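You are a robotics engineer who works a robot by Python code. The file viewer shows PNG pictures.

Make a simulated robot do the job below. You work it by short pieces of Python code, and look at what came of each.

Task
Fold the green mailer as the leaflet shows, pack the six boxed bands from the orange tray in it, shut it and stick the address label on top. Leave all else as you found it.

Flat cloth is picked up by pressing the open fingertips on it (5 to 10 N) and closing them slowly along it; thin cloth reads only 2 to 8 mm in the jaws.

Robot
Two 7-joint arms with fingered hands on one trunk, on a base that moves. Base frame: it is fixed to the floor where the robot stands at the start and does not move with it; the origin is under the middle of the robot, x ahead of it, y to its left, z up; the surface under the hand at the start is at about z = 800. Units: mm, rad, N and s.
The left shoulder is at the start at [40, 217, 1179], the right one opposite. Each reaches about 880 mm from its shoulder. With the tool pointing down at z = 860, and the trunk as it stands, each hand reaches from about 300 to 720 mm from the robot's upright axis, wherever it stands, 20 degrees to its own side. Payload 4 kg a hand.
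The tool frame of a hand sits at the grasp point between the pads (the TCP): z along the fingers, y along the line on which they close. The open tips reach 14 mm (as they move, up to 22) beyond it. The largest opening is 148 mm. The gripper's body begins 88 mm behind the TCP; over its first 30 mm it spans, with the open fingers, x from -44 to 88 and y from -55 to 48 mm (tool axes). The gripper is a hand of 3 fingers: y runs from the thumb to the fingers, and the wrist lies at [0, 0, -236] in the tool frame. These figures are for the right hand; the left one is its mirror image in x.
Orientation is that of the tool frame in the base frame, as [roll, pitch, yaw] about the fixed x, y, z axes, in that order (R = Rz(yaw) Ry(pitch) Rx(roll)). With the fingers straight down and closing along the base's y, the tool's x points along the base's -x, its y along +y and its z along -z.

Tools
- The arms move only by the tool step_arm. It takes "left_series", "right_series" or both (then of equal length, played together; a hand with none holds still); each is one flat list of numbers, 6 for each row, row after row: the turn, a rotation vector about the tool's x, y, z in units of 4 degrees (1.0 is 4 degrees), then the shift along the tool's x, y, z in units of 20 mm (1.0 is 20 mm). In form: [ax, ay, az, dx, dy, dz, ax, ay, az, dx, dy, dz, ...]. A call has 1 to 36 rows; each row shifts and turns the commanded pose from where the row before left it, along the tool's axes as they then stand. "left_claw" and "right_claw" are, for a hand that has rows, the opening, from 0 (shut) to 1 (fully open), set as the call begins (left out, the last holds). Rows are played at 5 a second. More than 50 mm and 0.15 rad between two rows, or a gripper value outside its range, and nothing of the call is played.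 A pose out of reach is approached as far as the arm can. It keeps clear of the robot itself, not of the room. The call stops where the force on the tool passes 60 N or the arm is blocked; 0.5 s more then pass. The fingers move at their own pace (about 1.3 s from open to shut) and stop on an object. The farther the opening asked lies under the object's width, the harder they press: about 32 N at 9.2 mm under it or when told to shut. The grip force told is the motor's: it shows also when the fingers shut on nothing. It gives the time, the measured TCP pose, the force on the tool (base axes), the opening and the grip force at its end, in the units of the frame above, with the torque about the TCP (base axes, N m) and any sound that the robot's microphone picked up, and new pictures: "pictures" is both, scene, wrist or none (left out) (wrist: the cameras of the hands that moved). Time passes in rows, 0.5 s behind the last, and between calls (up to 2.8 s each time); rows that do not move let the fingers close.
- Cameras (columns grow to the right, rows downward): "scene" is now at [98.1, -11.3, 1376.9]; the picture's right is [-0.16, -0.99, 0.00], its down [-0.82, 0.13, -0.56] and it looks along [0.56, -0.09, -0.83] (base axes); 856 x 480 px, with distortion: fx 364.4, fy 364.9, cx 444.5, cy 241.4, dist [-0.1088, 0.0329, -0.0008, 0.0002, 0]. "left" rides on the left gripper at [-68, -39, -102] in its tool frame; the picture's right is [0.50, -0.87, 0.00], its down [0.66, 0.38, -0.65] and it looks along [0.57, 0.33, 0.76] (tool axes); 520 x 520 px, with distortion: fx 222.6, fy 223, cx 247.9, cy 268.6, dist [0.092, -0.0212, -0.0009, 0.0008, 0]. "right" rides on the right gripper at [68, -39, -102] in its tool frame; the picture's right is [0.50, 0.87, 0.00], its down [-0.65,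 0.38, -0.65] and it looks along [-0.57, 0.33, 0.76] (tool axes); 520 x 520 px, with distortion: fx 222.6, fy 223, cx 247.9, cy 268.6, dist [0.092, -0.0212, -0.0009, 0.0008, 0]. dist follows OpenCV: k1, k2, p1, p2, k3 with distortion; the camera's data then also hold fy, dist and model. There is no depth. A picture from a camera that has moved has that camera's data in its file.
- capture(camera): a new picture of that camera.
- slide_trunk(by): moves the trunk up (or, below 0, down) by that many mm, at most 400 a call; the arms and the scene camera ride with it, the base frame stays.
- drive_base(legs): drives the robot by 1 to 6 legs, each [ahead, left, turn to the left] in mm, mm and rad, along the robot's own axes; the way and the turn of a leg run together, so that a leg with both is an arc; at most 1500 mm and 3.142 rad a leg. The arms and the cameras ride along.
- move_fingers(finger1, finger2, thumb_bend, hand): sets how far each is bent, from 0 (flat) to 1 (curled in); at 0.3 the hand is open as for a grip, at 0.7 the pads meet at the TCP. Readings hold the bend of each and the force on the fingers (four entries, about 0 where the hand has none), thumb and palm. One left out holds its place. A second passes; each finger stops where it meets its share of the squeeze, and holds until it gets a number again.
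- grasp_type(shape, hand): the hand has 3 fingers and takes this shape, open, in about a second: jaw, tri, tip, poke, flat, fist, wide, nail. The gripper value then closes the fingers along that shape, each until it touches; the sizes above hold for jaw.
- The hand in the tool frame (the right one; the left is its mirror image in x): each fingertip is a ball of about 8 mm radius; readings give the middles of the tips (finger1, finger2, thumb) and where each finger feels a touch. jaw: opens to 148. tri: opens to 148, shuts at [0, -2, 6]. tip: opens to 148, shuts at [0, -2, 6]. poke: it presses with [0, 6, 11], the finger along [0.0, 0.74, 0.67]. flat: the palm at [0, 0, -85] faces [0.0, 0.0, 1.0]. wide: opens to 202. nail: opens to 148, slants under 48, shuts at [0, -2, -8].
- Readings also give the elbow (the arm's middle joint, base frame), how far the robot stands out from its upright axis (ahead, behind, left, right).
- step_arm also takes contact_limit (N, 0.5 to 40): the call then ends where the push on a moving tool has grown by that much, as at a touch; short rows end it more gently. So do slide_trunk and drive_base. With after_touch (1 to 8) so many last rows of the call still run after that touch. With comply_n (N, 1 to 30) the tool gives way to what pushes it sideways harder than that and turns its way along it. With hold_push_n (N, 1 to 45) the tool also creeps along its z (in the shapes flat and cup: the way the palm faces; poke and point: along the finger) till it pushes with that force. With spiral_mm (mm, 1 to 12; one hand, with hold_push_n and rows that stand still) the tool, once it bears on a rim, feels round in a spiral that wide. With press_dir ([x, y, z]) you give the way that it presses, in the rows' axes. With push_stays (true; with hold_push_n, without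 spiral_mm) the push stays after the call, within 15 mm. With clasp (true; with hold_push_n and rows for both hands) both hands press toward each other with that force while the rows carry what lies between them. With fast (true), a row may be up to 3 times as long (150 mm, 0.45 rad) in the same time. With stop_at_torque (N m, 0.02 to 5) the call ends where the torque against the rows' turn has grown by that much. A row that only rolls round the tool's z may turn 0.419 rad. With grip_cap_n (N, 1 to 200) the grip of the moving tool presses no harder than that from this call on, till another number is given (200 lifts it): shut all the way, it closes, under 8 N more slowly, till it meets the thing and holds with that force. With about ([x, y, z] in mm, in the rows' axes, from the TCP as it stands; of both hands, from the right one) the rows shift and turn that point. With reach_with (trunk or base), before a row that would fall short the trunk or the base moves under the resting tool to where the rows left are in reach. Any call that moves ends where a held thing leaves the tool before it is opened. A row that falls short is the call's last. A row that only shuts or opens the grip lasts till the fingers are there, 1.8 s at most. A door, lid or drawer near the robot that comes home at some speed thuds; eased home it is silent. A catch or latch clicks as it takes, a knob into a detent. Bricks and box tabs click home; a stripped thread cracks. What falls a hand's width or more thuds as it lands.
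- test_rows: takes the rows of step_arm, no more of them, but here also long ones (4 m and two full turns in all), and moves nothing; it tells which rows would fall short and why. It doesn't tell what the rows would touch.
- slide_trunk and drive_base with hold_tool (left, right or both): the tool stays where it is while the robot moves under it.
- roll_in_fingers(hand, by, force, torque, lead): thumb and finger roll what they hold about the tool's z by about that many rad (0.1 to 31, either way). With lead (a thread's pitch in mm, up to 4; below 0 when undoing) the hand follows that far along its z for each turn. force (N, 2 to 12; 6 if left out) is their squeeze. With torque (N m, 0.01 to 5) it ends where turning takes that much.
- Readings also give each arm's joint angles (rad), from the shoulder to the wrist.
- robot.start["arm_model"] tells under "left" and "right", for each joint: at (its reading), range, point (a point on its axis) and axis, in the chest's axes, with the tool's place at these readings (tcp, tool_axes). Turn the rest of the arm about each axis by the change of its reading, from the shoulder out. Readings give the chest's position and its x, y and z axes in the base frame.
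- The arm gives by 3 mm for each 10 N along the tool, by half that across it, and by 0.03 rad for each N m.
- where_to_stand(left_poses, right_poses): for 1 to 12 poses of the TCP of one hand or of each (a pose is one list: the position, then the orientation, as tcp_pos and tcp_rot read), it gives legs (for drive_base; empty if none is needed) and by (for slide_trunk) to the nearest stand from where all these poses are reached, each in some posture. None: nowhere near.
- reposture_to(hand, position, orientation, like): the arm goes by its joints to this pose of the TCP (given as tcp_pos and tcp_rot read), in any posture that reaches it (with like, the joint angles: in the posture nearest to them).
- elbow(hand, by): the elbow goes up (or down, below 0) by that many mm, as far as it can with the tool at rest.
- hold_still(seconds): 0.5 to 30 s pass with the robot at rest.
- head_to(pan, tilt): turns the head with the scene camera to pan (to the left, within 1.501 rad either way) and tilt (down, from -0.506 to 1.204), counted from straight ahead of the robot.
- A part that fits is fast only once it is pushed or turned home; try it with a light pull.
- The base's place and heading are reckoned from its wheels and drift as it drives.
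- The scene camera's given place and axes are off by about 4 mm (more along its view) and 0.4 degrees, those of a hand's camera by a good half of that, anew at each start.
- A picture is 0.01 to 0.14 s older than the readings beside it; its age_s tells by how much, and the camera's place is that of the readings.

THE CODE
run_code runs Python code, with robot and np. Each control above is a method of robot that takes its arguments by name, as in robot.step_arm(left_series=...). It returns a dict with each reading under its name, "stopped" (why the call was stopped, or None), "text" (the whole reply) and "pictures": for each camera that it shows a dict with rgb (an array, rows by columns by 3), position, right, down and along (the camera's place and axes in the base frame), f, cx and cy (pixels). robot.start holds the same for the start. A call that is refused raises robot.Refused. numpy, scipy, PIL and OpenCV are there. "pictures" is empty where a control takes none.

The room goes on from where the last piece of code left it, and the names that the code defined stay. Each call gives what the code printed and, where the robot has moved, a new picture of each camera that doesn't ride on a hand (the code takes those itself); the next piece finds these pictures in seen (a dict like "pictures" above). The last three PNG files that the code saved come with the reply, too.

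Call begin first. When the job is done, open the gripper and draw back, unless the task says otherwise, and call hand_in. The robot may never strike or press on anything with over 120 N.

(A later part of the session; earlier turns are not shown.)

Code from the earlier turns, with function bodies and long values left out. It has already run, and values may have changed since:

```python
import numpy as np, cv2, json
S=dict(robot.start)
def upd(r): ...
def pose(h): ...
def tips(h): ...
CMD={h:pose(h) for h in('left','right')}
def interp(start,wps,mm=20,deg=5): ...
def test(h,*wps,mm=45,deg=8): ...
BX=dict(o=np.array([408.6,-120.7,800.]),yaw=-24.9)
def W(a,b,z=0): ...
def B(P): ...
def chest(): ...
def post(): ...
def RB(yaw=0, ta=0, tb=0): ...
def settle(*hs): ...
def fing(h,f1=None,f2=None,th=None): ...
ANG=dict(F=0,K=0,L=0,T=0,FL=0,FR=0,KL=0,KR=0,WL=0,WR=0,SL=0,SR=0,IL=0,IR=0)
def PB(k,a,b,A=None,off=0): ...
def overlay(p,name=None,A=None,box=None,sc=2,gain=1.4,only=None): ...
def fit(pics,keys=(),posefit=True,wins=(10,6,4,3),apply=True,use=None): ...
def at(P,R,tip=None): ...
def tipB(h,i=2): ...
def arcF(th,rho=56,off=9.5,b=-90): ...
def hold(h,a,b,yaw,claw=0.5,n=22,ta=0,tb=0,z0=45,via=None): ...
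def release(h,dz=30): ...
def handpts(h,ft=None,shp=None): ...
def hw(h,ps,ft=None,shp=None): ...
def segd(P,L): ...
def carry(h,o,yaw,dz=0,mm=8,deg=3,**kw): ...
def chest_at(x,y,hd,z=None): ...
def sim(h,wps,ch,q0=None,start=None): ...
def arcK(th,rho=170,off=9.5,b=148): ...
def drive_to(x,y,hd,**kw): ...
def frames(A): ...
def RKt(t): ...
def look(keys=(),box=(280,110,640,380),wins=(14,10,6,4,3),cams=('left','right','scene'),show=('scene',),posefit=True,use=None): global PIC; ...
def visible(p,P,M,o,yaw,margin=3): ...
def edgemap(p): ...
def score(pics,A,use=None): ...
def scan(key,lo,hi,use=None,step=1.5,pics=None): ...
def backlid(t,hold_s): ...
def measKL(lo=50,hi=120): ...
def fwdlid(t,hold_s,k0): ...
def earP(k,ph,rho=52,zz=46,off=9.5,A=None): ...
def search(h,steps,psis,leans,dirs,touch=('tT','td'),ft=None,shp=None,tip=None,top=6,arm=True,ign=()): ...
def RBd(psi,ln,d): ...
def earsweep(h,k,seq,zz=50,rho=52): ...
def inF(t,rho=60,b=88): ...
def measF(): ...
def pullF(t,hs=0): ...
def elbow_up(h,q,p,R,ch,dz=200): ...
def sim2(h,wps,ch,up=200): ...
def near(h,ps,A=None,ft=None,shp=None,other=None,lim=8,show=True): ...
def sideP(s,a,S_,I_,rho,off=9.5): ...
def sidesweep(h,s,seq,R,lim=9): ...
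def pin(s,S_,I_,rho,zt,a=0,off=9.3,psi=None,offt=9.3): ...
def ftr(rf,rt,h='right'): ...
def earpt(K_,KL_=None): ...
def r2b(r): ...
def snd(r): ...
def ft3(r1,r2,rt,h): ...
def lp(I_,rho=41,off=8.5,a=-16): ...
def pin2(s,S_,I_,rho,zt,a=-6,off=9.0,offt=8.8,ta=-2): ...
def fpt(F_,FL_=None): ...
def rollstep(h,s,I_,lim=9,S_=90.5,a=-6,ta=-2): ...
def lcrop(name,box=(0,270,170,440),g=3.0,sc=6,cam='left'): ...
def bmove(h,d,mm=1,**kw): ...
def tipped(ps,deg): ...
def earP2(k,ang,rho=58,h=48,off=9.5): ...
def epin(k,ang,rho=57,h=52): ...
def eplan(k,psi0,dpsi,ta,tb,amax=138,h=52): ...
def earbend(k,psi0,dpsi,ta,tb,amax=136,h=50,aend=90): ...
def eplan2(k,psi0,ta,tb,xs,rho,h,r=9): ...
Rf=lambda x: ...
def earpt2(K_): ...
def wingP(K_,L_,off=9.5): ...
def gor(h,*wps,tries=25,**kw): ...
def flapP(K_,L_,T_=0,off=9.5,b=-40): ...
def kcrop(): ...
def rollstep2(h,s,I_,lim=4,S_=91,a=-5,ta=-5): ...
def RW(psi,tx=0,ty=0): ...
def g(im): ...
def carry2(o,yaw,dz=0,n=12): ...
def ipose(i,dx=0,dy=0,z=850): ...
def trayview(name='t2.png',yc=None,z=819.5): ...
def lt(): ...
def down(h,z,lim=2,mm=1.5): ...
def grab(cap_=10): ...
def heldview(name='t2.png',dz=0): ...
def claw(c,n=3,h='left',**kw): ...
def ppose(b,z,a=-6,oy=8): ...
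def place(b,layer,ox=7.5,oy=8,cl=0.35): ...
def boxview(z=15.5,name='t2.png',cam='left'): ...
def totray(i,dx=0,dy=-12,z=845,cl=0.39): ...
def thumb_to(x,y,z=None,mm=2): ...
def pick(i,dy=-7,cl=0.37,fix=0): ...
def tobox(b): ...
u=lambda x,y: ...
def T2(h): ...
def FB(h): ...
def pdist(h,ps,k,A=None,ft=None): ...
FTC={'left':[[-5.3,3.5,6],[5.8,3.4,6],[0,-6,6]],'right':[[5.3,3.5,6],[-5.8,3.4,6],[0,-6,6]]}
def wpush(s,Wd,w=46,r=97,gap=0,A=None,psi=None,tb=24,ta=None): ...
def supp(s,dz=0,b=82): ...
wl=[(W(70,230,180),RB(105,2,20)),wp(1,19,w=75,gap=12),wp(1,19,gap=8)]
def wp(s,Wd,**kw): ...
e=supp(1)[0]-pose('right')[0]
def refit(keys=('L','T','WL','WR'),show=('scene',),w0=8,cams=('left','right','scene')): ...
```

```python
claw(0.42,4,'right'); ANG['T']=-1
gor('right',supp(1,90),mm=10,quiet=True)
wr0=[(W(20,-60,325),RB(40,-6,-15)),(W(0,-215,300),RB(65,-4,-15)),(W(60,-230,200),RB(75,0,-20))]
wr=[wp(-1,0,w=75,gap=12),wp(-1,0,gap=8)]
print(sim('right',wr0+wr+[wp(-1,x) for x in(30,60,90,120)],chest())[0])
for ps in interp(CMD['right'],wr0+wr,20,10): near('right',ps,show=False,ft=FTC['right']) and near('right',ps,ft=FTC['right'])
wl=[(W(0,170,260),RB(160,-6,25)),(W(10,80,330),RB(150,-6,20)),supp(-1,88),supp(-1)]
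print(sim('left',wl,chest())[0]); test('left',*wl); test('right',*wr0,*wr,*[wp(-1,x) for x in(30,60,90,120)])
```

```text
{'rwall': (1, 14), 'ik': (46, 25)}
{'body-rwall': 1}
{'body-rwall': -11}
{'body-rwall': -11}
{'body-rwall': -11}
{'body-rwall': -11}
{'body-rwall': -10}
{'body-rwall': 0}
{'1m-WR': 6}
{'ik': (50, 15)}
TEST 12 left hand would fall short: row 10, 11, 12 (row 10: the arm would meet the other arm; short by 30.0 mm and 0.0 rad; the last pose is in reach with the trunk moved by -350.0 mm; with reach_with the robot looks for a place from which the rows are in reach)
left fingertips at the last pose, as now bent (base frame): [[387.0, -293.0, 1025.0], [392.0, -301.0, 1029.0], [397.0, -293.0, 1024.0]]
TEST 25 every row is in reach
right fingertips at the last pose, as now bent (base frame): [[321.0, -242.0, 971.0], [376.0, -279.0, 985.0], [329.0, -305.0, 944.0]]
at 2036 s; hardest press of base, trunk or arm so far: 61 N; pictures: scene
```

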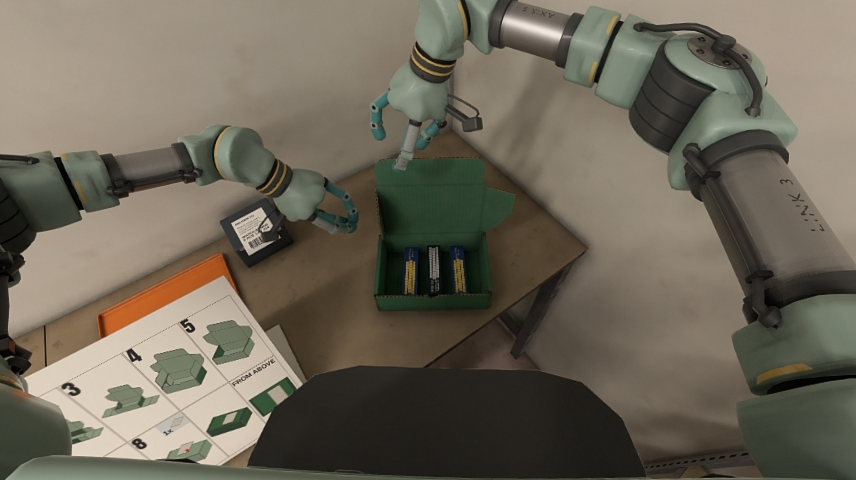

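```python
def wpr(Wd,**kw): return wp(-1,Wd,**{**dict(tb=np.interp(Wd,[15,100],[15,36])),**kw})
s0=wpr(0,gap=8)
wr0=[(W(30,-60,325),RB(45,-4,-15)),(W(60,-165,305),RB(70,0,-10)),(s0[0]+[0,0,75],s0[1]),s0]
print(sim('right',wr0,chest())[0],sim('right',wr0+[wpr(x) for x in(15,30,60,90,120)],chest())[0])
for ps in interp(CMD['right'],wr0,20,10): near('right',ps,show=False,ft=FTC['right']) and near('right',ps,ft=FTC['right'])
oth=hw('left',supp(-1),ft=ftr(12,12,'left'))
for Wd in(0,15,30,60,90,105,120): ps=wpr(Wd); print(Wd,B(ps[0]).round(),end=' '); near('right',ps,A={'WR':Wd},other=oth,lim=12,ft=FTC['right'])
```

```text
{'rwall': (42, 10), 'ik': (46, 11)} {'rwall': (42, 10), 'ik': (46, 11)}
{'1m-WR': 6}
0 [ 100. -153.  169.] {'1m-WR': 0, '1d-WR': 3, '2m-WR': 6, '1T-WR': 9, '2d-WR': 9, '2T-WR': 11, '2p-WR': 11}
15 [  85. -157.  169.] {'2m-WR': 0, '2d-WR': 4, '1m-WR': 4, '1d-WR': 5, '1T-WR': 7, '2T-WR': 7, '2p-WR': 8}
30 [  70. -156.  170.] {'2m-WR': 0, '2d-WR': 3, '1m-WR': 4, '1d-WR': 5, '1T-WR': 6, '2T-WR': 6, '2p-WR': 10}
60 [  44. -142.  171.] {'2m-WR': 0, '2d-WR': 1, '2T-WR': 1, '1T-WR': 2, '1d-WR': 2, '1m-WR': 4, 'tT-WR': 10}
90 [  30. -121.  171.] {'2T-WR': 0, '2d-WR': 1, '1T-WR': 2, '2m-WR': 3, '1d-WR': 4, 'tT-WR': 9, '1m-WR': 9}
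105 [  28. -109.  171.] {'2T-WR': 0, '2d-WR': 1, '1T-WR': 3, '2m-WR': 4, '1d-WR': 6, 'tT-WR': 9}
120 [ 29. -97. 171.] {'2T-WR': 0, '2d-WR': 1, '2m-WR': 2, '2p-OTHER': 5, '1T-WR': 6, '2m-OTHER': 7, 'tT-WR': 9, '1d-WR': 9}
at 2036 s; hardest press of base, trunk or arm so far: 61 N; pictures: none, as the robot has not moved
```

```python
gor('right',*wr0[:2],mm=20,claw=0,grip_cap_n=25); gor('right',wr0[2],mm=10); post()
gor('right',wr0[3],mm=5,contact_limit=2.5)
gor('left',*wl[:3],mm=20,claw=0.42)
gor('left',supp(-1),mm=5,contact_limit=2.5); e=supp(-1)[0]-pose('left')[0]; gor('left',CMD['left'][0]+e,quiet=True); print(B(tips('left')).round(1))
claw(0,7,'left',grip_cap_n=18); print(B(tips('left')).round(1),S['left_finger forces'],FB('left')); post()
```

```text
r t=2039.3 p=[ 325.9 -353.5 1105.6] err=[-1.2 -3.4  0.6] 0.6deg F=[0.0, 0.6, -0.5] ff=[0.0, 0.0, 0.0, 0.0, 0.0, 0.0] w=0.0 elb=[18.6, -412.4, 1356.5]
r t=2041.4 p=[ 373.8 -370.  1044.1] err=[-0.1 -3.   0.8] 0.5deg F=[0.2, 0.1, 0.2] ff=[0.0, 0.0, 0.1, 0.1, 0.0, 0.0] w=0.0 elb=[76.6, -377.2, 1308.6]
left [486.1, -65.8, 971.6] elb [467.1, 311.0, 1270.5] [1.433, 0.897, -1.819, 1.634, -1.461, 0.881, 1.613]
right [373.8, -370.0, 1044.1] elb [76.6, -377.2, 1308.6] [1.58, 0.318, -1.754, 0.913, -1.667, 1.63, 0.25]
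[694.0, 276.0, 559.0, 375.0] [-475.0, 31.0] [-52.9, 102.9, -0.654]
r t=2044.8 p=[ 372.1 -371.9  969.6] err=[-1.8 -4.9  1.3] 0.5deg F=[0.5, 1.0, -0.2] ff=[0.0, 0.1, 0.0, 0.0, 0.0, 0.0] w=0.0 elb=[81.3, -367.1, 1263.9]
l t=2049.9 p=[ 406.4 -265.4 1114.5] err=[ 1.1 -1.4  2.1] 0.6deg F=[0.1, -0.7, -0.1] ff=[0.0, 0.0, 0.1, 0.0, 0.0, 0.0] w=62.3 elb=[435.0, 97.3, 1369.5]
l t=2054.0 p=[ 393.3 -293.  1031.3] err=[-0.3 -0.7  1.3] 0.6deg F=[-0.4, 0.3, -0.5] ff=[0.1, 0.0, 0.0, 0.0, 0.1, 0.0] w=62.3 elb=[422.9, 62.4, 1318.1]
[[  45.5  -83.4  221.4]
 [ 102.2 -113.8  236.8]
 [ 104.8  -50.5  213.1]]
[[ 72.7 -82.2 222.3]
 [ 86.7 -86.6 226.4]
 [ 85.5 -77.  221.7]] [16.9, 0.0, 0.1, 0.0, 0.0, 0.1] [ 0.1  0.7 -0.6]
left [393.8, -291.4, 1028.9] elb [421.4, 61.3, 1314.5] [1.611, 0.199, -1.838, 1.257, -1.665, 1.157, 1.801]
right [372.5, -371.2, 967.4] elb [78.2, -368.9, 1262.1] [1.456, 0.288, -1.751, 0.836, -1.674, 1.524, 0.23]
[695.0, 276.0, 335.0, 365.0] [-475.0, 31.0] [-52.9, 102.9, -0.654]
at 2059 s; hardest press of base, trunk or arm so far: 61 N; pictures: scene
```

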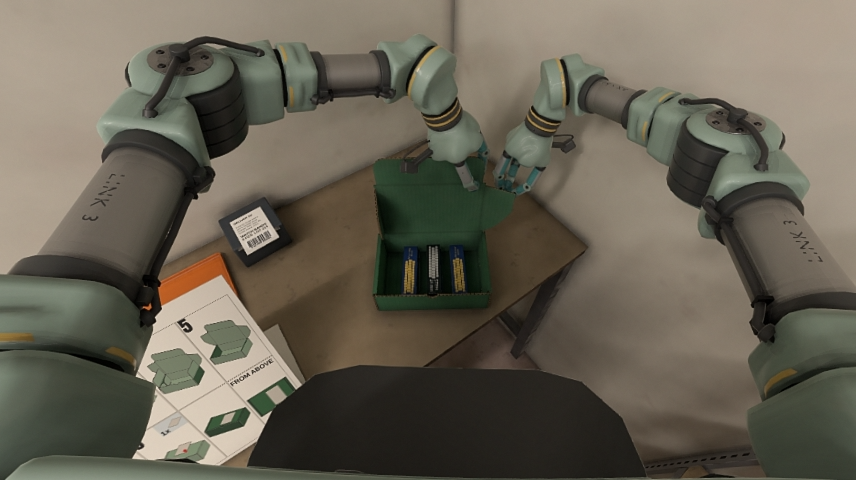

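```python
def goc(h,ps,k=0.8,**kw):
    # go to the pose, allowing for the steady error that the arm shows now
    e=pose(h)[0]-CMD[h][0]; e=np.clip(e,-6,6)
    return gor(h,(ps[0]-k*e,ps[1]),quiet=True,**kw)
for Wd in (3,15,25,35,45,60,75,90):
    ps=wpr(Wd); goc('right',ps,mm=3,deg=3); print(Wd,(B(pose('right')[0])-B(ps[0])).round(1),FB('right'),FB('left'))
ANG['WR']=86; BX['yaw']-=2; refit(('L','WR'),show=('scene','left'),w0=10)
```

```text
3 [ 0.6 -1.2  0.4] [ 0.6 -0.2 -0.4] [-1.5  0.1 -0.6]
15 [-0.2  0.   0.4] [2.4 0.3 0.4] [-2.5 -0.8  0.2]
25 [ 0.3 -2.1  0.2] [ 4.1 -0.2 -0.7] [-5.1 -0.8  0.1]
35 [-0.5 -1.6 -1. ] [ 4.2 -1.1 -1. ] [-5.   0.  -0.1]
45 [ 1.7 -0.9  0.4] [ 2.8 -1.5 -0.8] [-3.1  0.7  0.9]
60 [-0.2 -1.2 -0.2] [ 2.5 -2.8 -2. ] [-2.6  1.7  0. ]
75 [-0.9 -1.1  0.5] [ 1.8 -2.3 -1. ] [-2.4  2.2 -0.8]
90 [ 0.   0.3 -0.4] [ 1.2 -2.7 -0.6] [-1.1  2.9 -0.2]
fit [ 367.9 -175.9  -36.7] {} n 587 med 0.48
fit [ 367.9 -175.9  -36.7] {'L': -5.1, 'WR': 86.0} n 427 med 0.97
at 2070 s; hardest press of base, trunk or arm so far: 61 N; pictures: scene, scene_o.png, left_o.png
```

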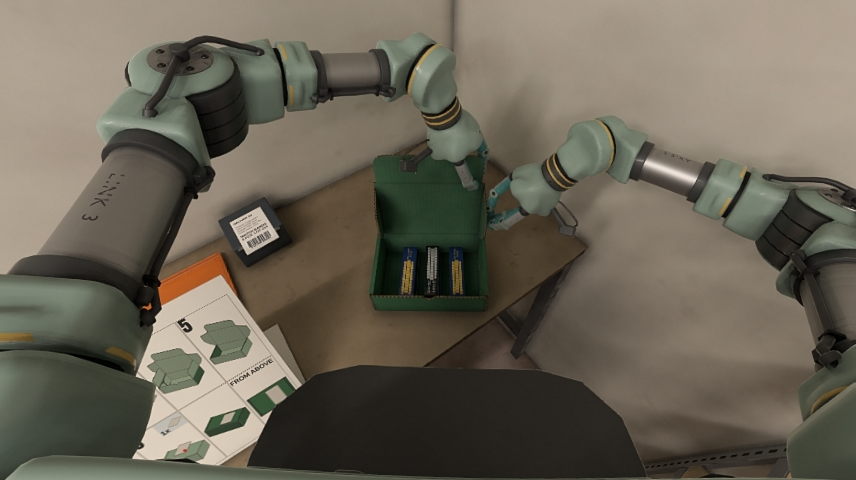

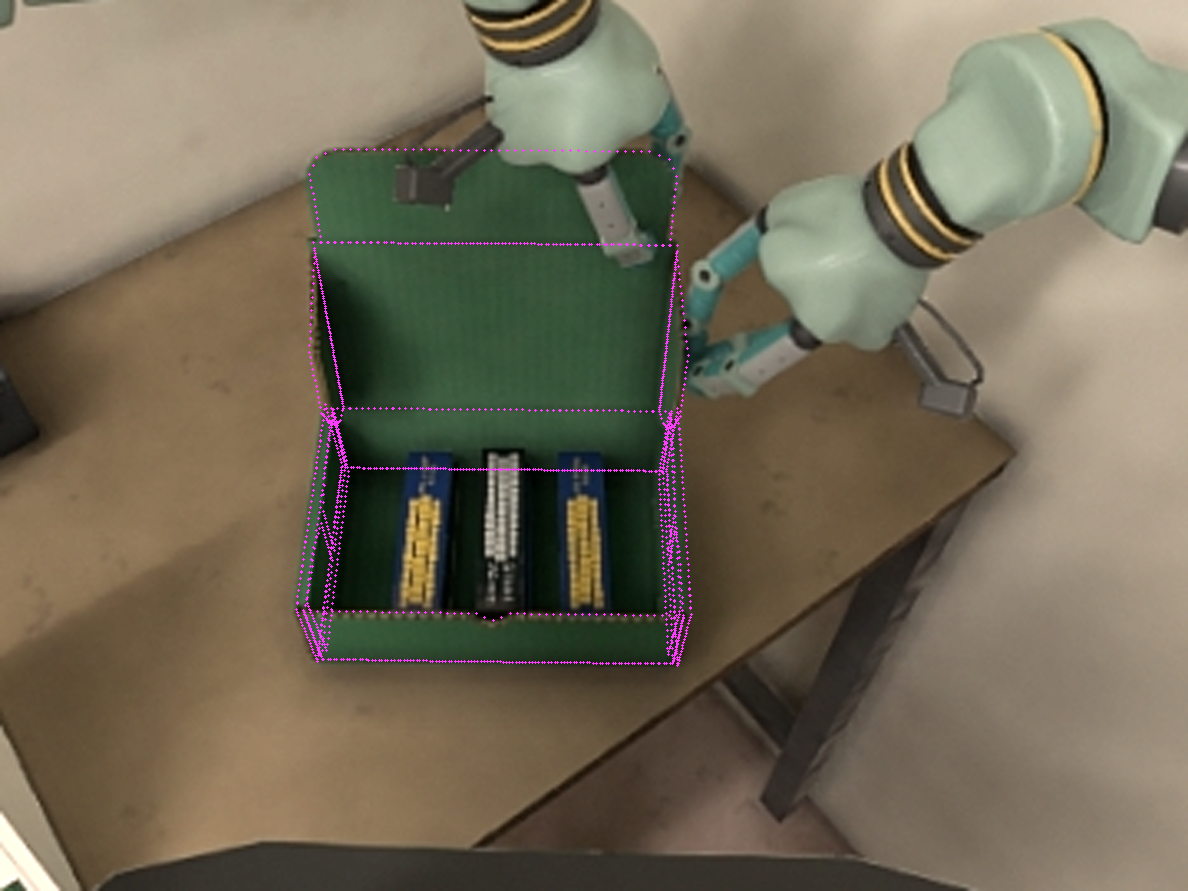

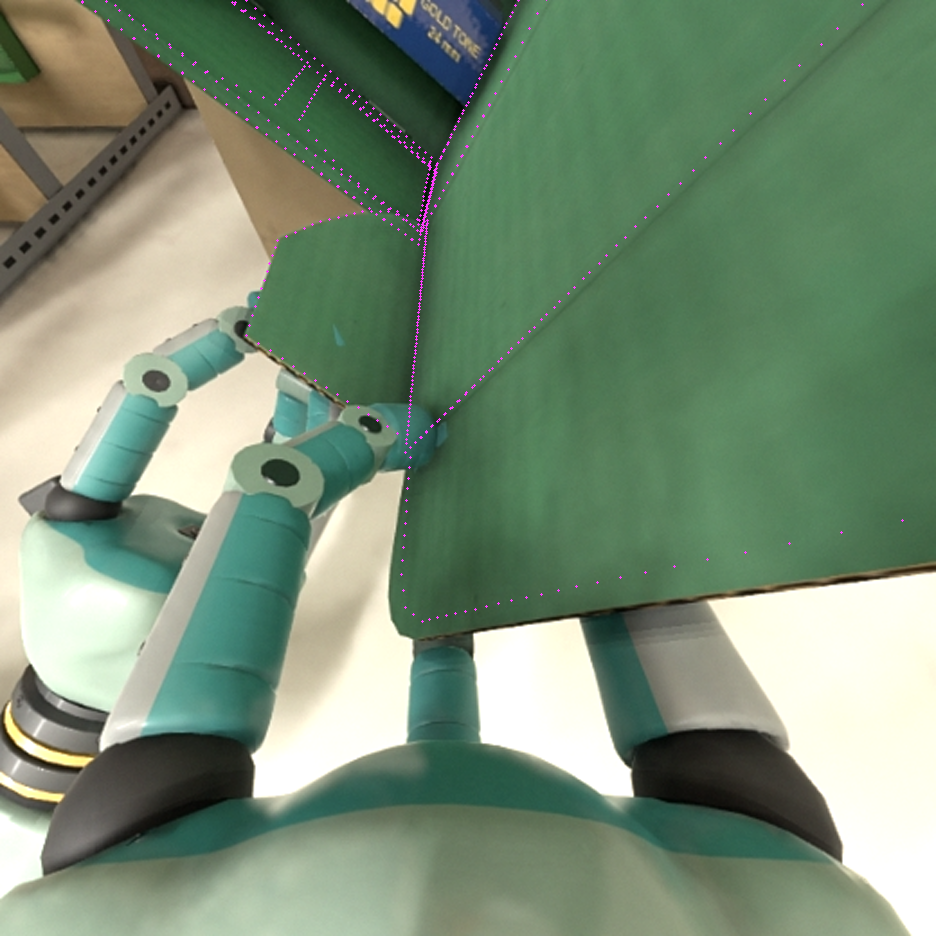

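```python
ANG['L']=-4.3
for Wd,kw in ((100,{}),(110,{}),(120,dict(ta=-15,w=44))):
    ps=wpr(Wd,**kw); goc('right',ps,mm=2,deg=2); print(Wd,(B(pose('right')[0])-B(ps[0])).round(1),FB('right'),FB('left'))
upd(robot.hold_still(seconds=6)); print(S['right_mean force'])
gor('right',wpr(105),wpr(90,gap=10),wpr(85,gap=30),mm=4,quiet=True)
ANG['WR']=90; refit(('L','WR','WL'),show=('scene','left'))
```

```text
100 [ 2.5 -3.   0.5] [ 0.4 -2.7 -0.5] [ 0.4  2.7 -0.4]
110 [-0.6 -0.   0.4] [ 0.6 -2.4 -0.4] [-0.8  2.6 -0.7]
120 [-0.5 -0.4 -0.9] [-1.2 -2.3 -0.7] [1.  3.1 0.4]
[-1.9, -1.14, -0.7]
fit [ 368.6 -178.2  -36.6] {} n 621 med 0.47
fit [ 368.6 -178.2  -36.6] {'L': -3.3, 'WR': 86.7, 'WL': 98.5} n 407 med 1.0
at 2084 s; hardest press of base, trunk or arm so far: 61 N; pictures: scene, scene_o.png, left_o.png
```

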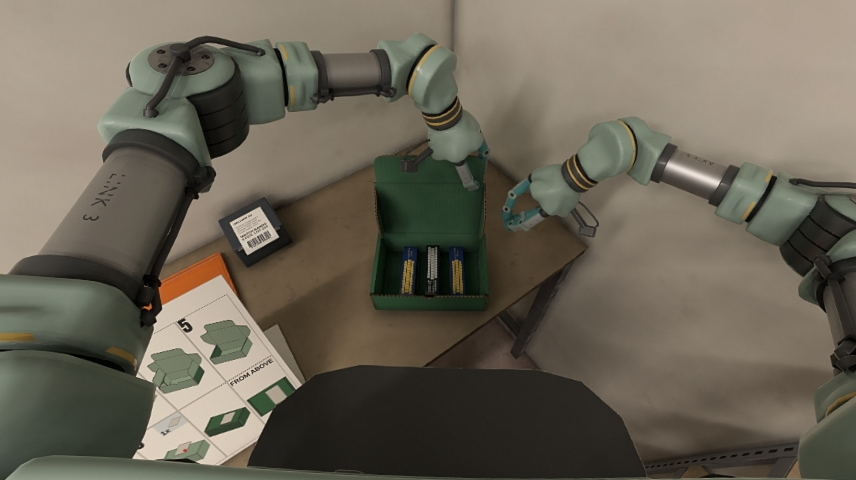

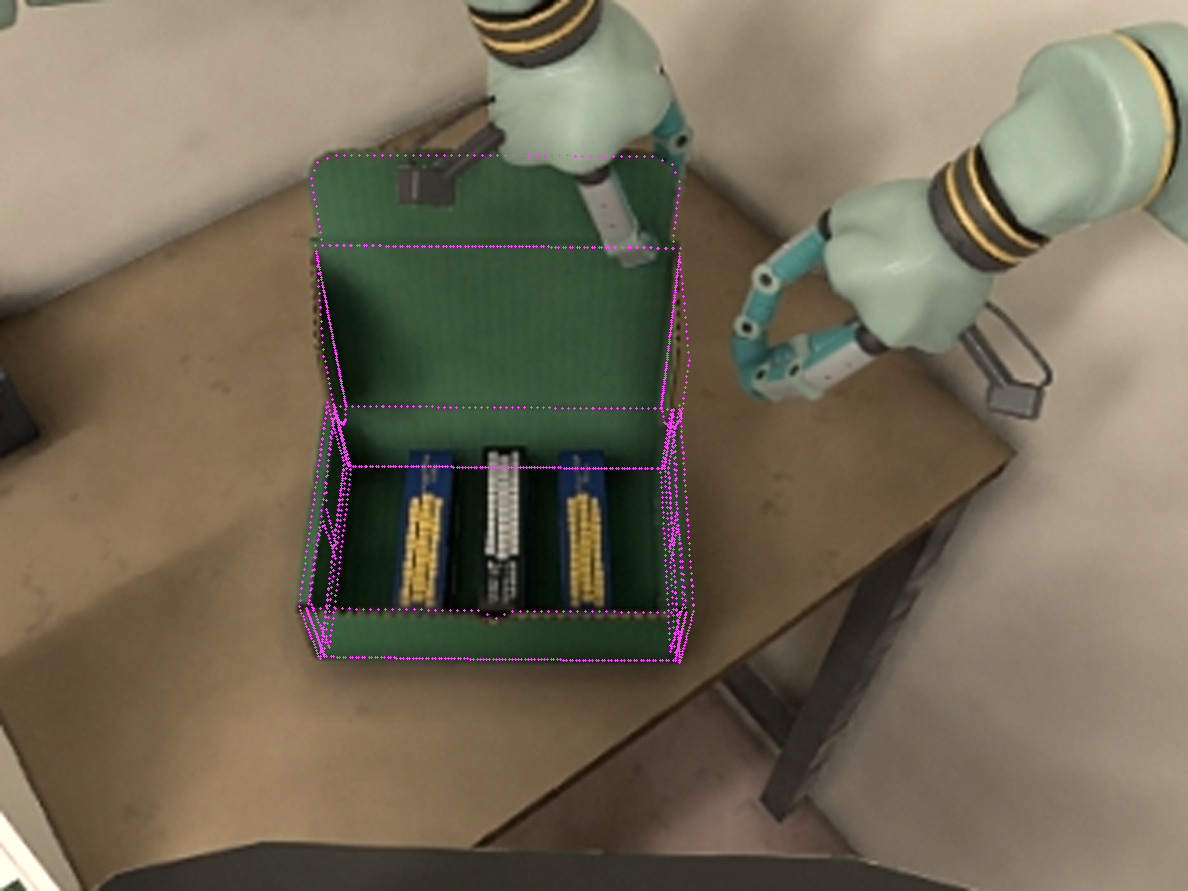

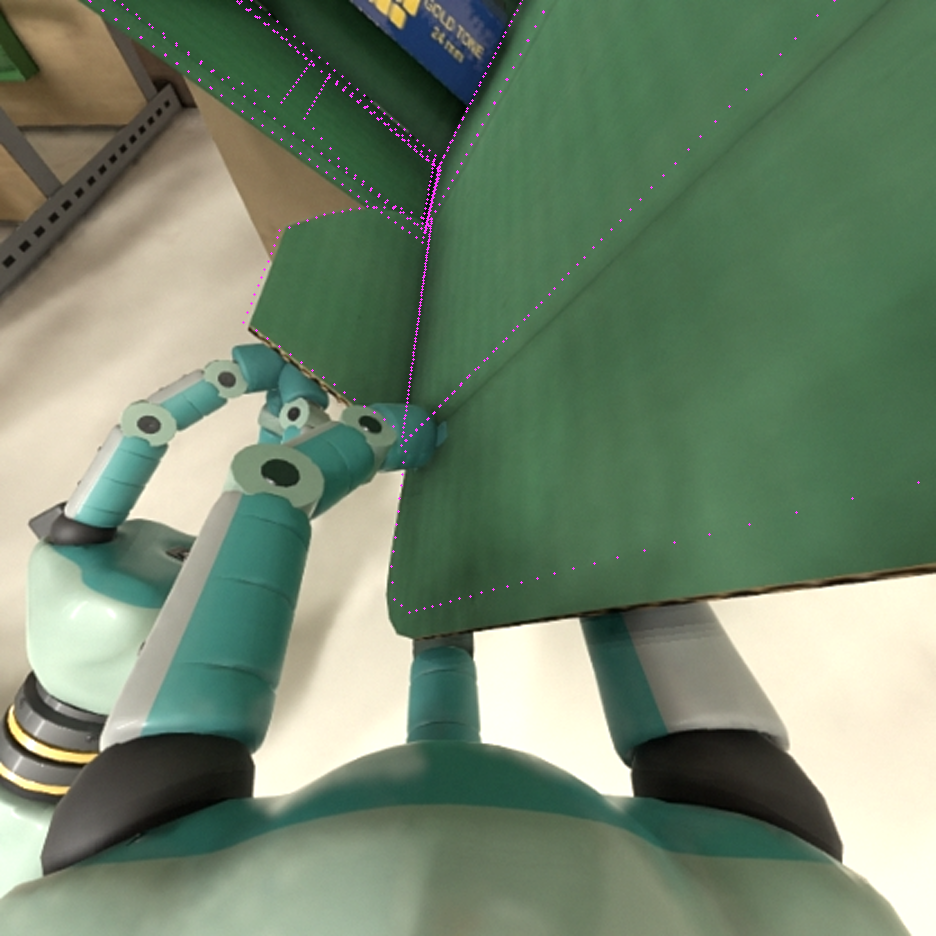

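```python
ANG.update(WL=92,WR=91,L=-3.5)
claw(0.42,4,'left'); gor('left',supp(-1,88),mm=10,quiet=True)
gor('left',(W(70,60,335),RB(110,0,15)),mm=15,claw=0,grip_cap_n=25,quiet=True)
gor('right',(W(-40,-190,190),RB(0,-12,-22)),mm=12,grip_cap_n=200,quiet=True)
fing('right',0.69,0.1,0.69); fing('right',0.69,0.1,0.69); fing('right',0.69,0.1,0.69); settle('right'); T2R=T2('right')
def prop(r=125,gap=0,b=-10,A=None): return at(W(*PB('L',144.5+r,b,A,9.3+gap)),RB(-20,-24,-8),T2R)
wr=[(W(-85,-130,160),RB(-15,-22,-12)),prop(gap=40),prop()]
print(sim('right',wr,chest())[0]); test('right',*wr)
for T_ in(0,50,70,80): print(T_,end=' '); near('right',prop(),A={'T':T_},lim=12)
for ps in interp(CMD['right'],wr[:2],20,10): near('right',ps,show=False) and near('right',ps)
post()
```

```text
right [[7.5, 5.2, 6.3], [-75.1, 43.1, 4.7], [-0.4, -9.7, 6.4]]
right [[7.5, 5.2, 6.3], [-90.3, 52.3, -7.5], [-0.4, -9.7, 6.4]]
right [[7.5, 5.2, 6.3], [-90.7, 51.7, -6.8], [-0.4, -9.7, 6.4]]
{'rwall': (29, 0), 'ik': (-268, 6)}
TEST 7 right hand would fall short: row 4, 5, 6 (row 4: joint 5, 7 at its end (1 is at the shoulder); short by 13.0 mm and 0.017 rad; another posture of the arm reaches the last pose; with reach_with the robot looks for a place from which the rows are in reach)
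right fingertips at the last pose, as now bent (base frame): [[343.0, -178.0, 940.0], [422.0, -230.0, 997.0], [335.0, -193.0, 939.0]]
0 {'2T-L': 0, '2d-L': 5, '2T-T': 11, '2d-T': 12}
50 {'2T-L': 0, '2d-L': 5, '2T-T': 11, '2d-T': 12}
70 {'2T-L': 0, '2p-T': 4, '2d-L': 5, '2m-T': 6, '2T-T': 10, '2d-T': 10}
80 {'2p-T': -7, '2m-T': -4, '2T-L': 0, '2d-L': 5, '2d-T': 6, '2T-T': 10}
left [460.8, -171.8, 1136.3] elb [454.3, 155.9, 1393.9] [1.841, 0.461, -1.864, 1.393, -1.562, 1.478, 0.784]
right [221.8, -308.0, 989.0] elb [-129.5, -452.3, 1240.1] [1.297, 0.906, -1.564, 2.047, -2.185, 1.192, 2.398]
[630.0, 276.0, 430.0, 550.0] [-475.0, 31.0] [-52.9, 102.9, -0.654]
at 2097 s; hardest press of base, trunk or arm so far: 61 N; pictures: scene
```

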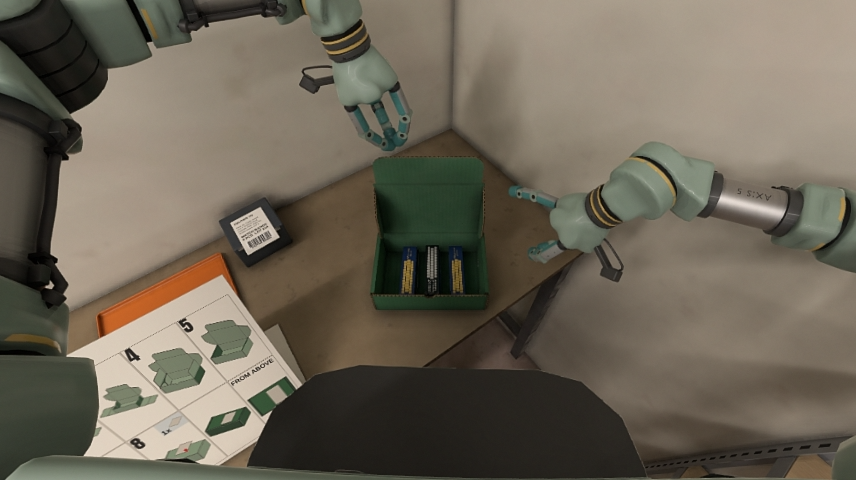

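```python
THB=np.array([0,-104.5,-7.]); FTH=[[7.5,5.2,6.3],[-7.5,5.2,6.3],THB]
def prop(r=122,gap=0,b=0,A=None,psi=110,ta=-22,tb=-12): return at(W(*PB('L',144.5+r,b,A,9.3+gap)),RB(psi,ta,tb),THB)
for psi,ta,tb in((100,-24,-8),(110,-22,-12),(115,-20,-16),(120,-24,-20),(110,-16,-12),(125,-18,-22)):
    kw=dict(psi=psi,ta=ta,tb=tb); wr=[(W(-50,-190,190),RB(psi,-12,-20)),prop(gap=45,**kw),prop(**kw)]
    o,q=sim('right',wr,chest()); print(kw,o,q.round(2),B(prop(**kw)[0]).round(),near('right',prop(**kw),A={'T':70},lim=12,ft=FTH,show=False))
```

```text
{'psi': 100, 'ta': -24, 'tb': -8} {'rwall': (21, 11), 'ik': (49, 0)} [ 1.54  0.19 -2.05  1.87 -2.61  1.28  1.41] [-19. -14. 144.] {'tT-L': 0, 'td-L': 5, 'tm-T': 9, 'tp-T': 7}
{'psi': 110, 'ta': -22, 'tb': -12} {'rwall': (21, 10), 'ik': (49, 0)} [ 1.46  0.31 -1.94  1.88 -2.61  1.26  1.1 ] [-15. -30. 144.] {'tT-L': 0, 'td-L': 4, 'tm-T': 8, 'tp-T': 5}
{'psi': 115, 'ta': -20, 'tb': -16} {'rwall': (21, 11), 'ik': (49, 0)} [ 1.44  0.38 -1.92  1.88 -2.54  1.15  0.98] [-13. -36. 144.] {'tT-L': 0, 'td-L': 4, 'cam-T': 10, 'tm-T': 7, 'tp-T': 4, 'td-T': 12}
{'psi': 120, 'ta': -24, 'tb': -20} {'rwall': (21, 11), 'ik': (-25, 21)} [ 1.48  0.39 -2.04  1.89 -2.66  0.98  1.1 ] [ -5. -40. 135.] {'tT-L': 0, 'td-L': 4, 'cam-T': 10, 'tm-T': 11, 'tp-T': 10}
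{'psi': 110, 'ta': -16, 'tb': -12} {'rwall': (21, 10), 'ik': (49, 0)} [ 1.49  0.32 -1.92  1.84 -2.4   1.22  1.  ] [-20. -31. 154.] {'tT-L': 0, 'td-L': 4, 'tm-T': 2, 'tp-T': -1, 'td-T': 11}
{'psi': 125, 'ta': -18, 'tb': -22} {'rwall': (21, 10), 'ik': (49, 0)} [ 1.42  0.46 -1.91  1.84 -2.42  0.96  0.75] [ -4. -48. 140.] {'tT-L': 0, 'td-L': 4, 'cam-T': 12, 'tm-T': 7, 'tp-T': 4, 'td-T': 12}
at 2097 s; hardest press of base, trunk or arm so far: 61 N; pictures: none, as the robot has not moved
```

```python
fing('right',0.69,0.69,0.69); fing('right',0.69,0.69,0.69); settle('right')
kw=dict(psi=102,ta=-22,tb=-8)
p1=prop(gap=45,**kw)
print(sim('right',[(W(-55,-100,175),RB(15,-12,-12)),p1],chest())[0])
gor('right',(W(-55,-100,175),RB(15,-12,-12)),p1,mm=15,deg=6); post()
fing('right',None,None,0.1); fing('right',None,None,0.1); fing('right',None,None,0.1); settle('right')
THB=np.array(S['right_fingertips'][2]); print(B(tips('right')).round(1))
refit(('L','T','WL','WR'),show=('scene','right'))
```

```text
right [[7.5, 5.2, 6.3], [-19.2, 10.6, 9.7], [-0.4, -9.7, 6.4]]
right [[7.5, 5.2, 6.3], [-8.8, 5.3, 5.8], [-0.4, -9.7, 6.4]]
{'rwall': (29, 0), 'ik': (47, 4)}
  clear: {'rrwall': (27, 0)}
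r t=2105.8 p=[ 305.9 -153.8  947.8] err=[ 0.1  0.1 -1.7] 0.4deg F=[-0.7, -0.5, 0.3] ff=[0.0, 0.0, 0.0, 0.0, 0.0, 0.0] w=1.4 elb=[116.5, -338.0, 1321.4]
left [461.9, -170.8, 1135.5] elb [450.4, 158.5, 1393.4] [1.855, 0.459, -1.885, 1.395, -1.539, 1.463, 0.785]
right [305.9, -153.8, 947.8] elb [116.5, -338.0, 1321.4] [1.648, 0.141, -2.168, 2.032, -2.601, 1.257, 1.597]
[631.0, 276.0, 431.0, 317.0] [-475.0, 31.0] [-52.9, 102.9, -0.654]
right [[7.5, 5.2, 6.3], [-8.8, 5.3, 5.8], [-0.3, -97.5, -3.4]]
right [[7.5, 5.2, 6.3], [-8.8, 5.3, 5.8], [-0.4, -109.0, -10.0]]
right [[7.5, 5.2, 6.3], [-8.8, 5.3, 5.8], [-0.4, -109.0, -10.0]]
[[-65.6 -25.6 139.5]
 [-69.3  -9.8 140.7]
 [ 29.8   0.4 199.5]]
fit [ 369.7 -176.   -36.1] {} n 736 med 0.49
fit [ 369.7 -176.   -36.1] {'L': -2.2, 'T': 0.6, 'WL': 98.5, 'WR': 88.7} n 491 med 0.53
at 2110 s; hardest press of base, trunk or arm so far: 61 N; pictures: scene, scene_o.png, right_o.png
```

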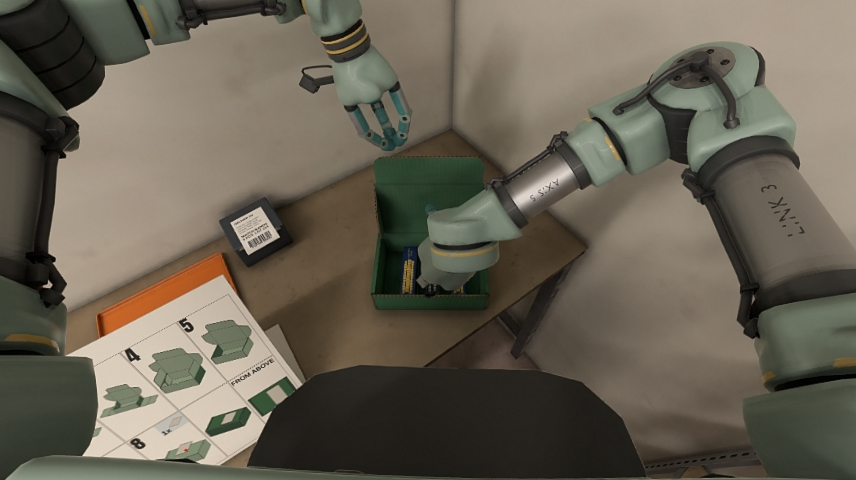

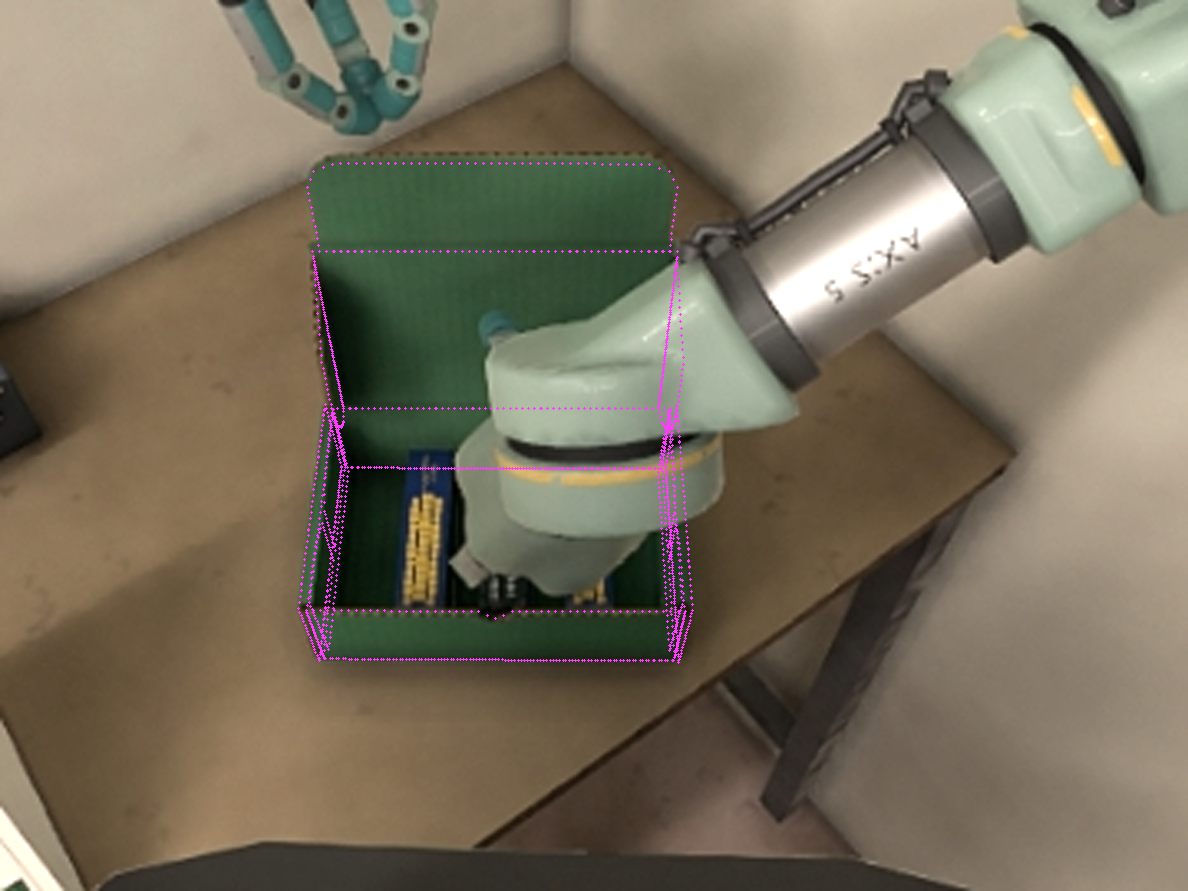

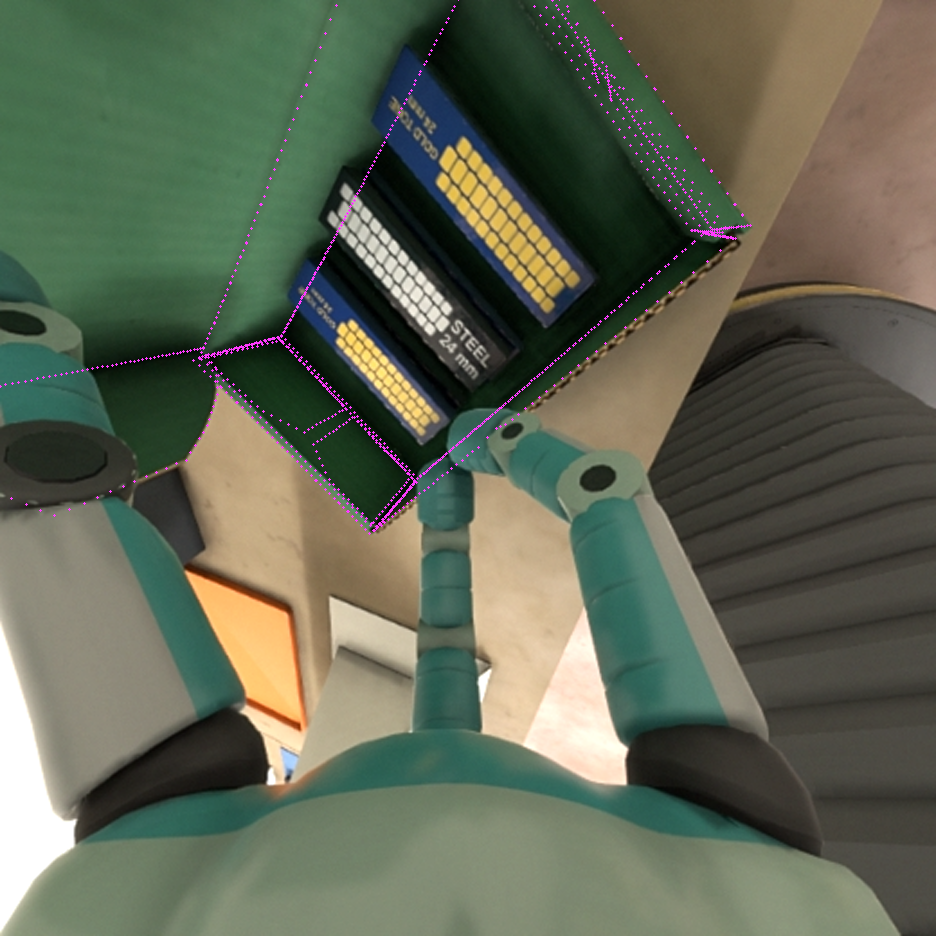

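```python
ANG.update(L=-3,T=0,WL=93,WR=91)
def fpush(T_,w=48,b=5,gap=0,A=None,R=None):
    A={**(A or {}),'T':T_}; R=RB(90,np.interp(T_,[0,50,110],[-4,0,-5]),14) if R is None else R; off=25
    for i in range(5):
        ps=at(W(*PB('T',287+w,b,A,-off)),R,[0,0,6]); d,l=pdist('left',ps,'T',A,FTC['left']); off-=d
    return at(W(*PB('T',287+w,b,A,-off-gap)),R,[0,0,6])
pp=prop(r=120,gap=0,**kw); oth=hw('right',pp)
for T_ in(0,20,40,60,75): ps=fpush(T_); print(T_,B(ps[0]).round(),end=' '); near('left',ps,A={'T':T_},other=oth,lim=25); near('right',pp,A={'T':T_},lim=10)
f0=fpush(0,gap=8); wl=[(f0[0]+[0,0,50],f0[1]),f0]
print(sim('left',wl+[fpush(x) for x in(30,60,90,115)],chest())[0]); test('left',*wl,*[fpush(x) for x in(30,60,75)])
```

```text
0 [107.   6. 267.] {'1m-T': 0, '2m-T': 4, '2d-T': 5, '1d-T': 6, '1p-T': 8, '2T-T': 11, '1T-T': 12, 'tT-T': 19, 'td-T': 21, '2p-T': 24}
{'tT-L': 0, 'td-L': 5}
20 [ 81.   6. 270.] {'1m-T': -1, '1d-T': 1, '1T-T': 2, '2d-T': 3, '2T-T': 3, '2m-T': 5, 'tT-T': 10, 'td-T': 14, '1p-T': 15, 'tm-T': 24}
{'tT-L': 0, 'td-L': 5}
40 [ 62.   6. 266.] {'1T-T': -1, '1d-T': 0, '2T-T': 2, '1m-T': 3, '2d-T': 4, 'tT-T': 7, '2m-T': 10, 'td-T': 12, '1p-T': 21}
{'tT-L': 0, 'td-L': 5}
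60 [ 47.   6. 256.] {'1T-T': -1, '1d-T': 1, '2T-T': 3, 'tT-T': 5, '2d-T': 7, '1m-T': 7, 'td-T': 11, '2m-T': 16, '1T-OTHER': 20, '2T-OTHER': 20, 'tT-OTHER': 23, '2d-OTHER': 23, '1d-OTHER': 24}
{'tT-L': 0, 'td-L': 5}
75 [ 39.   6. 246.] {'1T-T': -2, '1d-T': 2, 'tT-T': 4, '2T-T': 4, '2d-T': 8, '2T-OTHER': 8, 'td-T': 9, '1m-T': 10, '1T-OTHER': 10, '2d-OTHER': 10, 'tT-OTHER': 12, '1d-OTHER': 14, 'td-OTHER': 17, '2m-T': 20, '2m-OTHER': 20, 'tm-T': 23}
{'tT-L': 0, 'tp-T': 4, 'td-L': 5, 'tm-T': 7}
{'ik': (50, 9)}
TEST 8 every row is in reach
left fingertips at the last pose, as now bent (base frame): [[403.0, -190.0, 1039.0], [397.0, -198.0, 1043.0], [407.0, -198.0, 1041.0]]
at 2110 s; hardest press of base, trunk or arm so far: 61 N; pictures: scene
```

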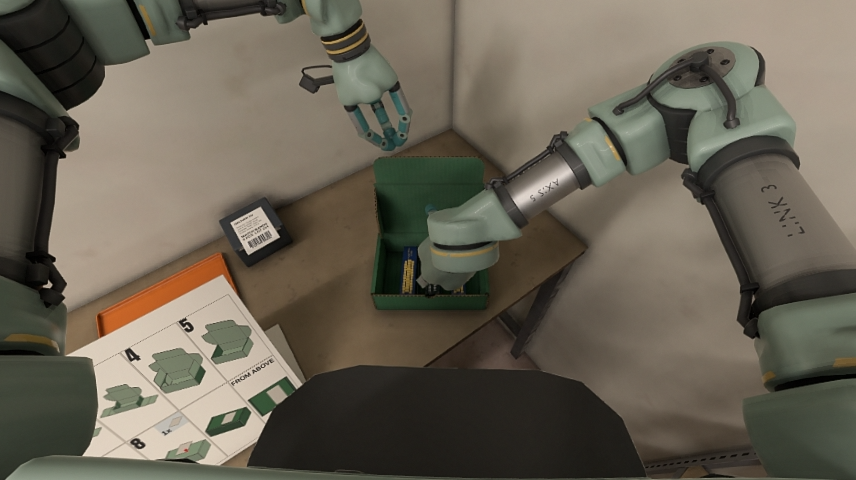

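```python
gor('right',prop(r=120,gap=0,**kw),mm=5,quiet=True); print(B(tips('right'))[2].round(1),FB('right'))
gor('left',*wl,mm=8,quiet=True)
for T_ in (2,12,22,32,45):
    ps=fpush(T_); goc('left',ps,mm=3,deg=3); print(T_,(B(pose('left')[0])-B(ps[0])).round(1),FB('left'),FB('right'),B(tips('right'))[2].round(1))
ANG['T']=35; ANG['L']=0; refit(('L','T'),show=('scene','left'),w0=10)
```

```text
[ 72.3  -0.8 193.3] [-0.3  0.1 -0.1]
2 [0.  0.6 0.2] [1.7 0.2 0.4] [-0.9 -0.6 -1. ] [ 69.3  -1.5 188.1]
12 [-0.1  1.1  0.5] [-0.3 -0.3  1.2] [-0.6 -0.3  0.5] [ 68.6  -0.4 185.3]
22 [ 1.3 -1.   1.1] [1.1 0.8 1.2] [-2.6 -0.4  0.3] [ 70.6  -0.5 192.8]
32 [-2.   0.4  0. ] [ 2.  -0.5  1.8] [-2.7 -0.9  0.4] [ 68.   -1.4 185.4]
45 [ 1.1 -1.4  0.5] [4.5 0.2 2.6] [-5.6 -0.6 -1.9] [ 69.2  -2.3 187.8]
fit [ 370.6 -187.2  -34.9] {} n 269 med 1.22
fit [ 370.6 -187.2  -34.9] {'L': -0.8, 'T': 40.1} n 208 med 1.13
at 2124 s; hardest press of base, trunk or arm so far: 61 N; pictures: scene, scene_o.png, left_o.png
```

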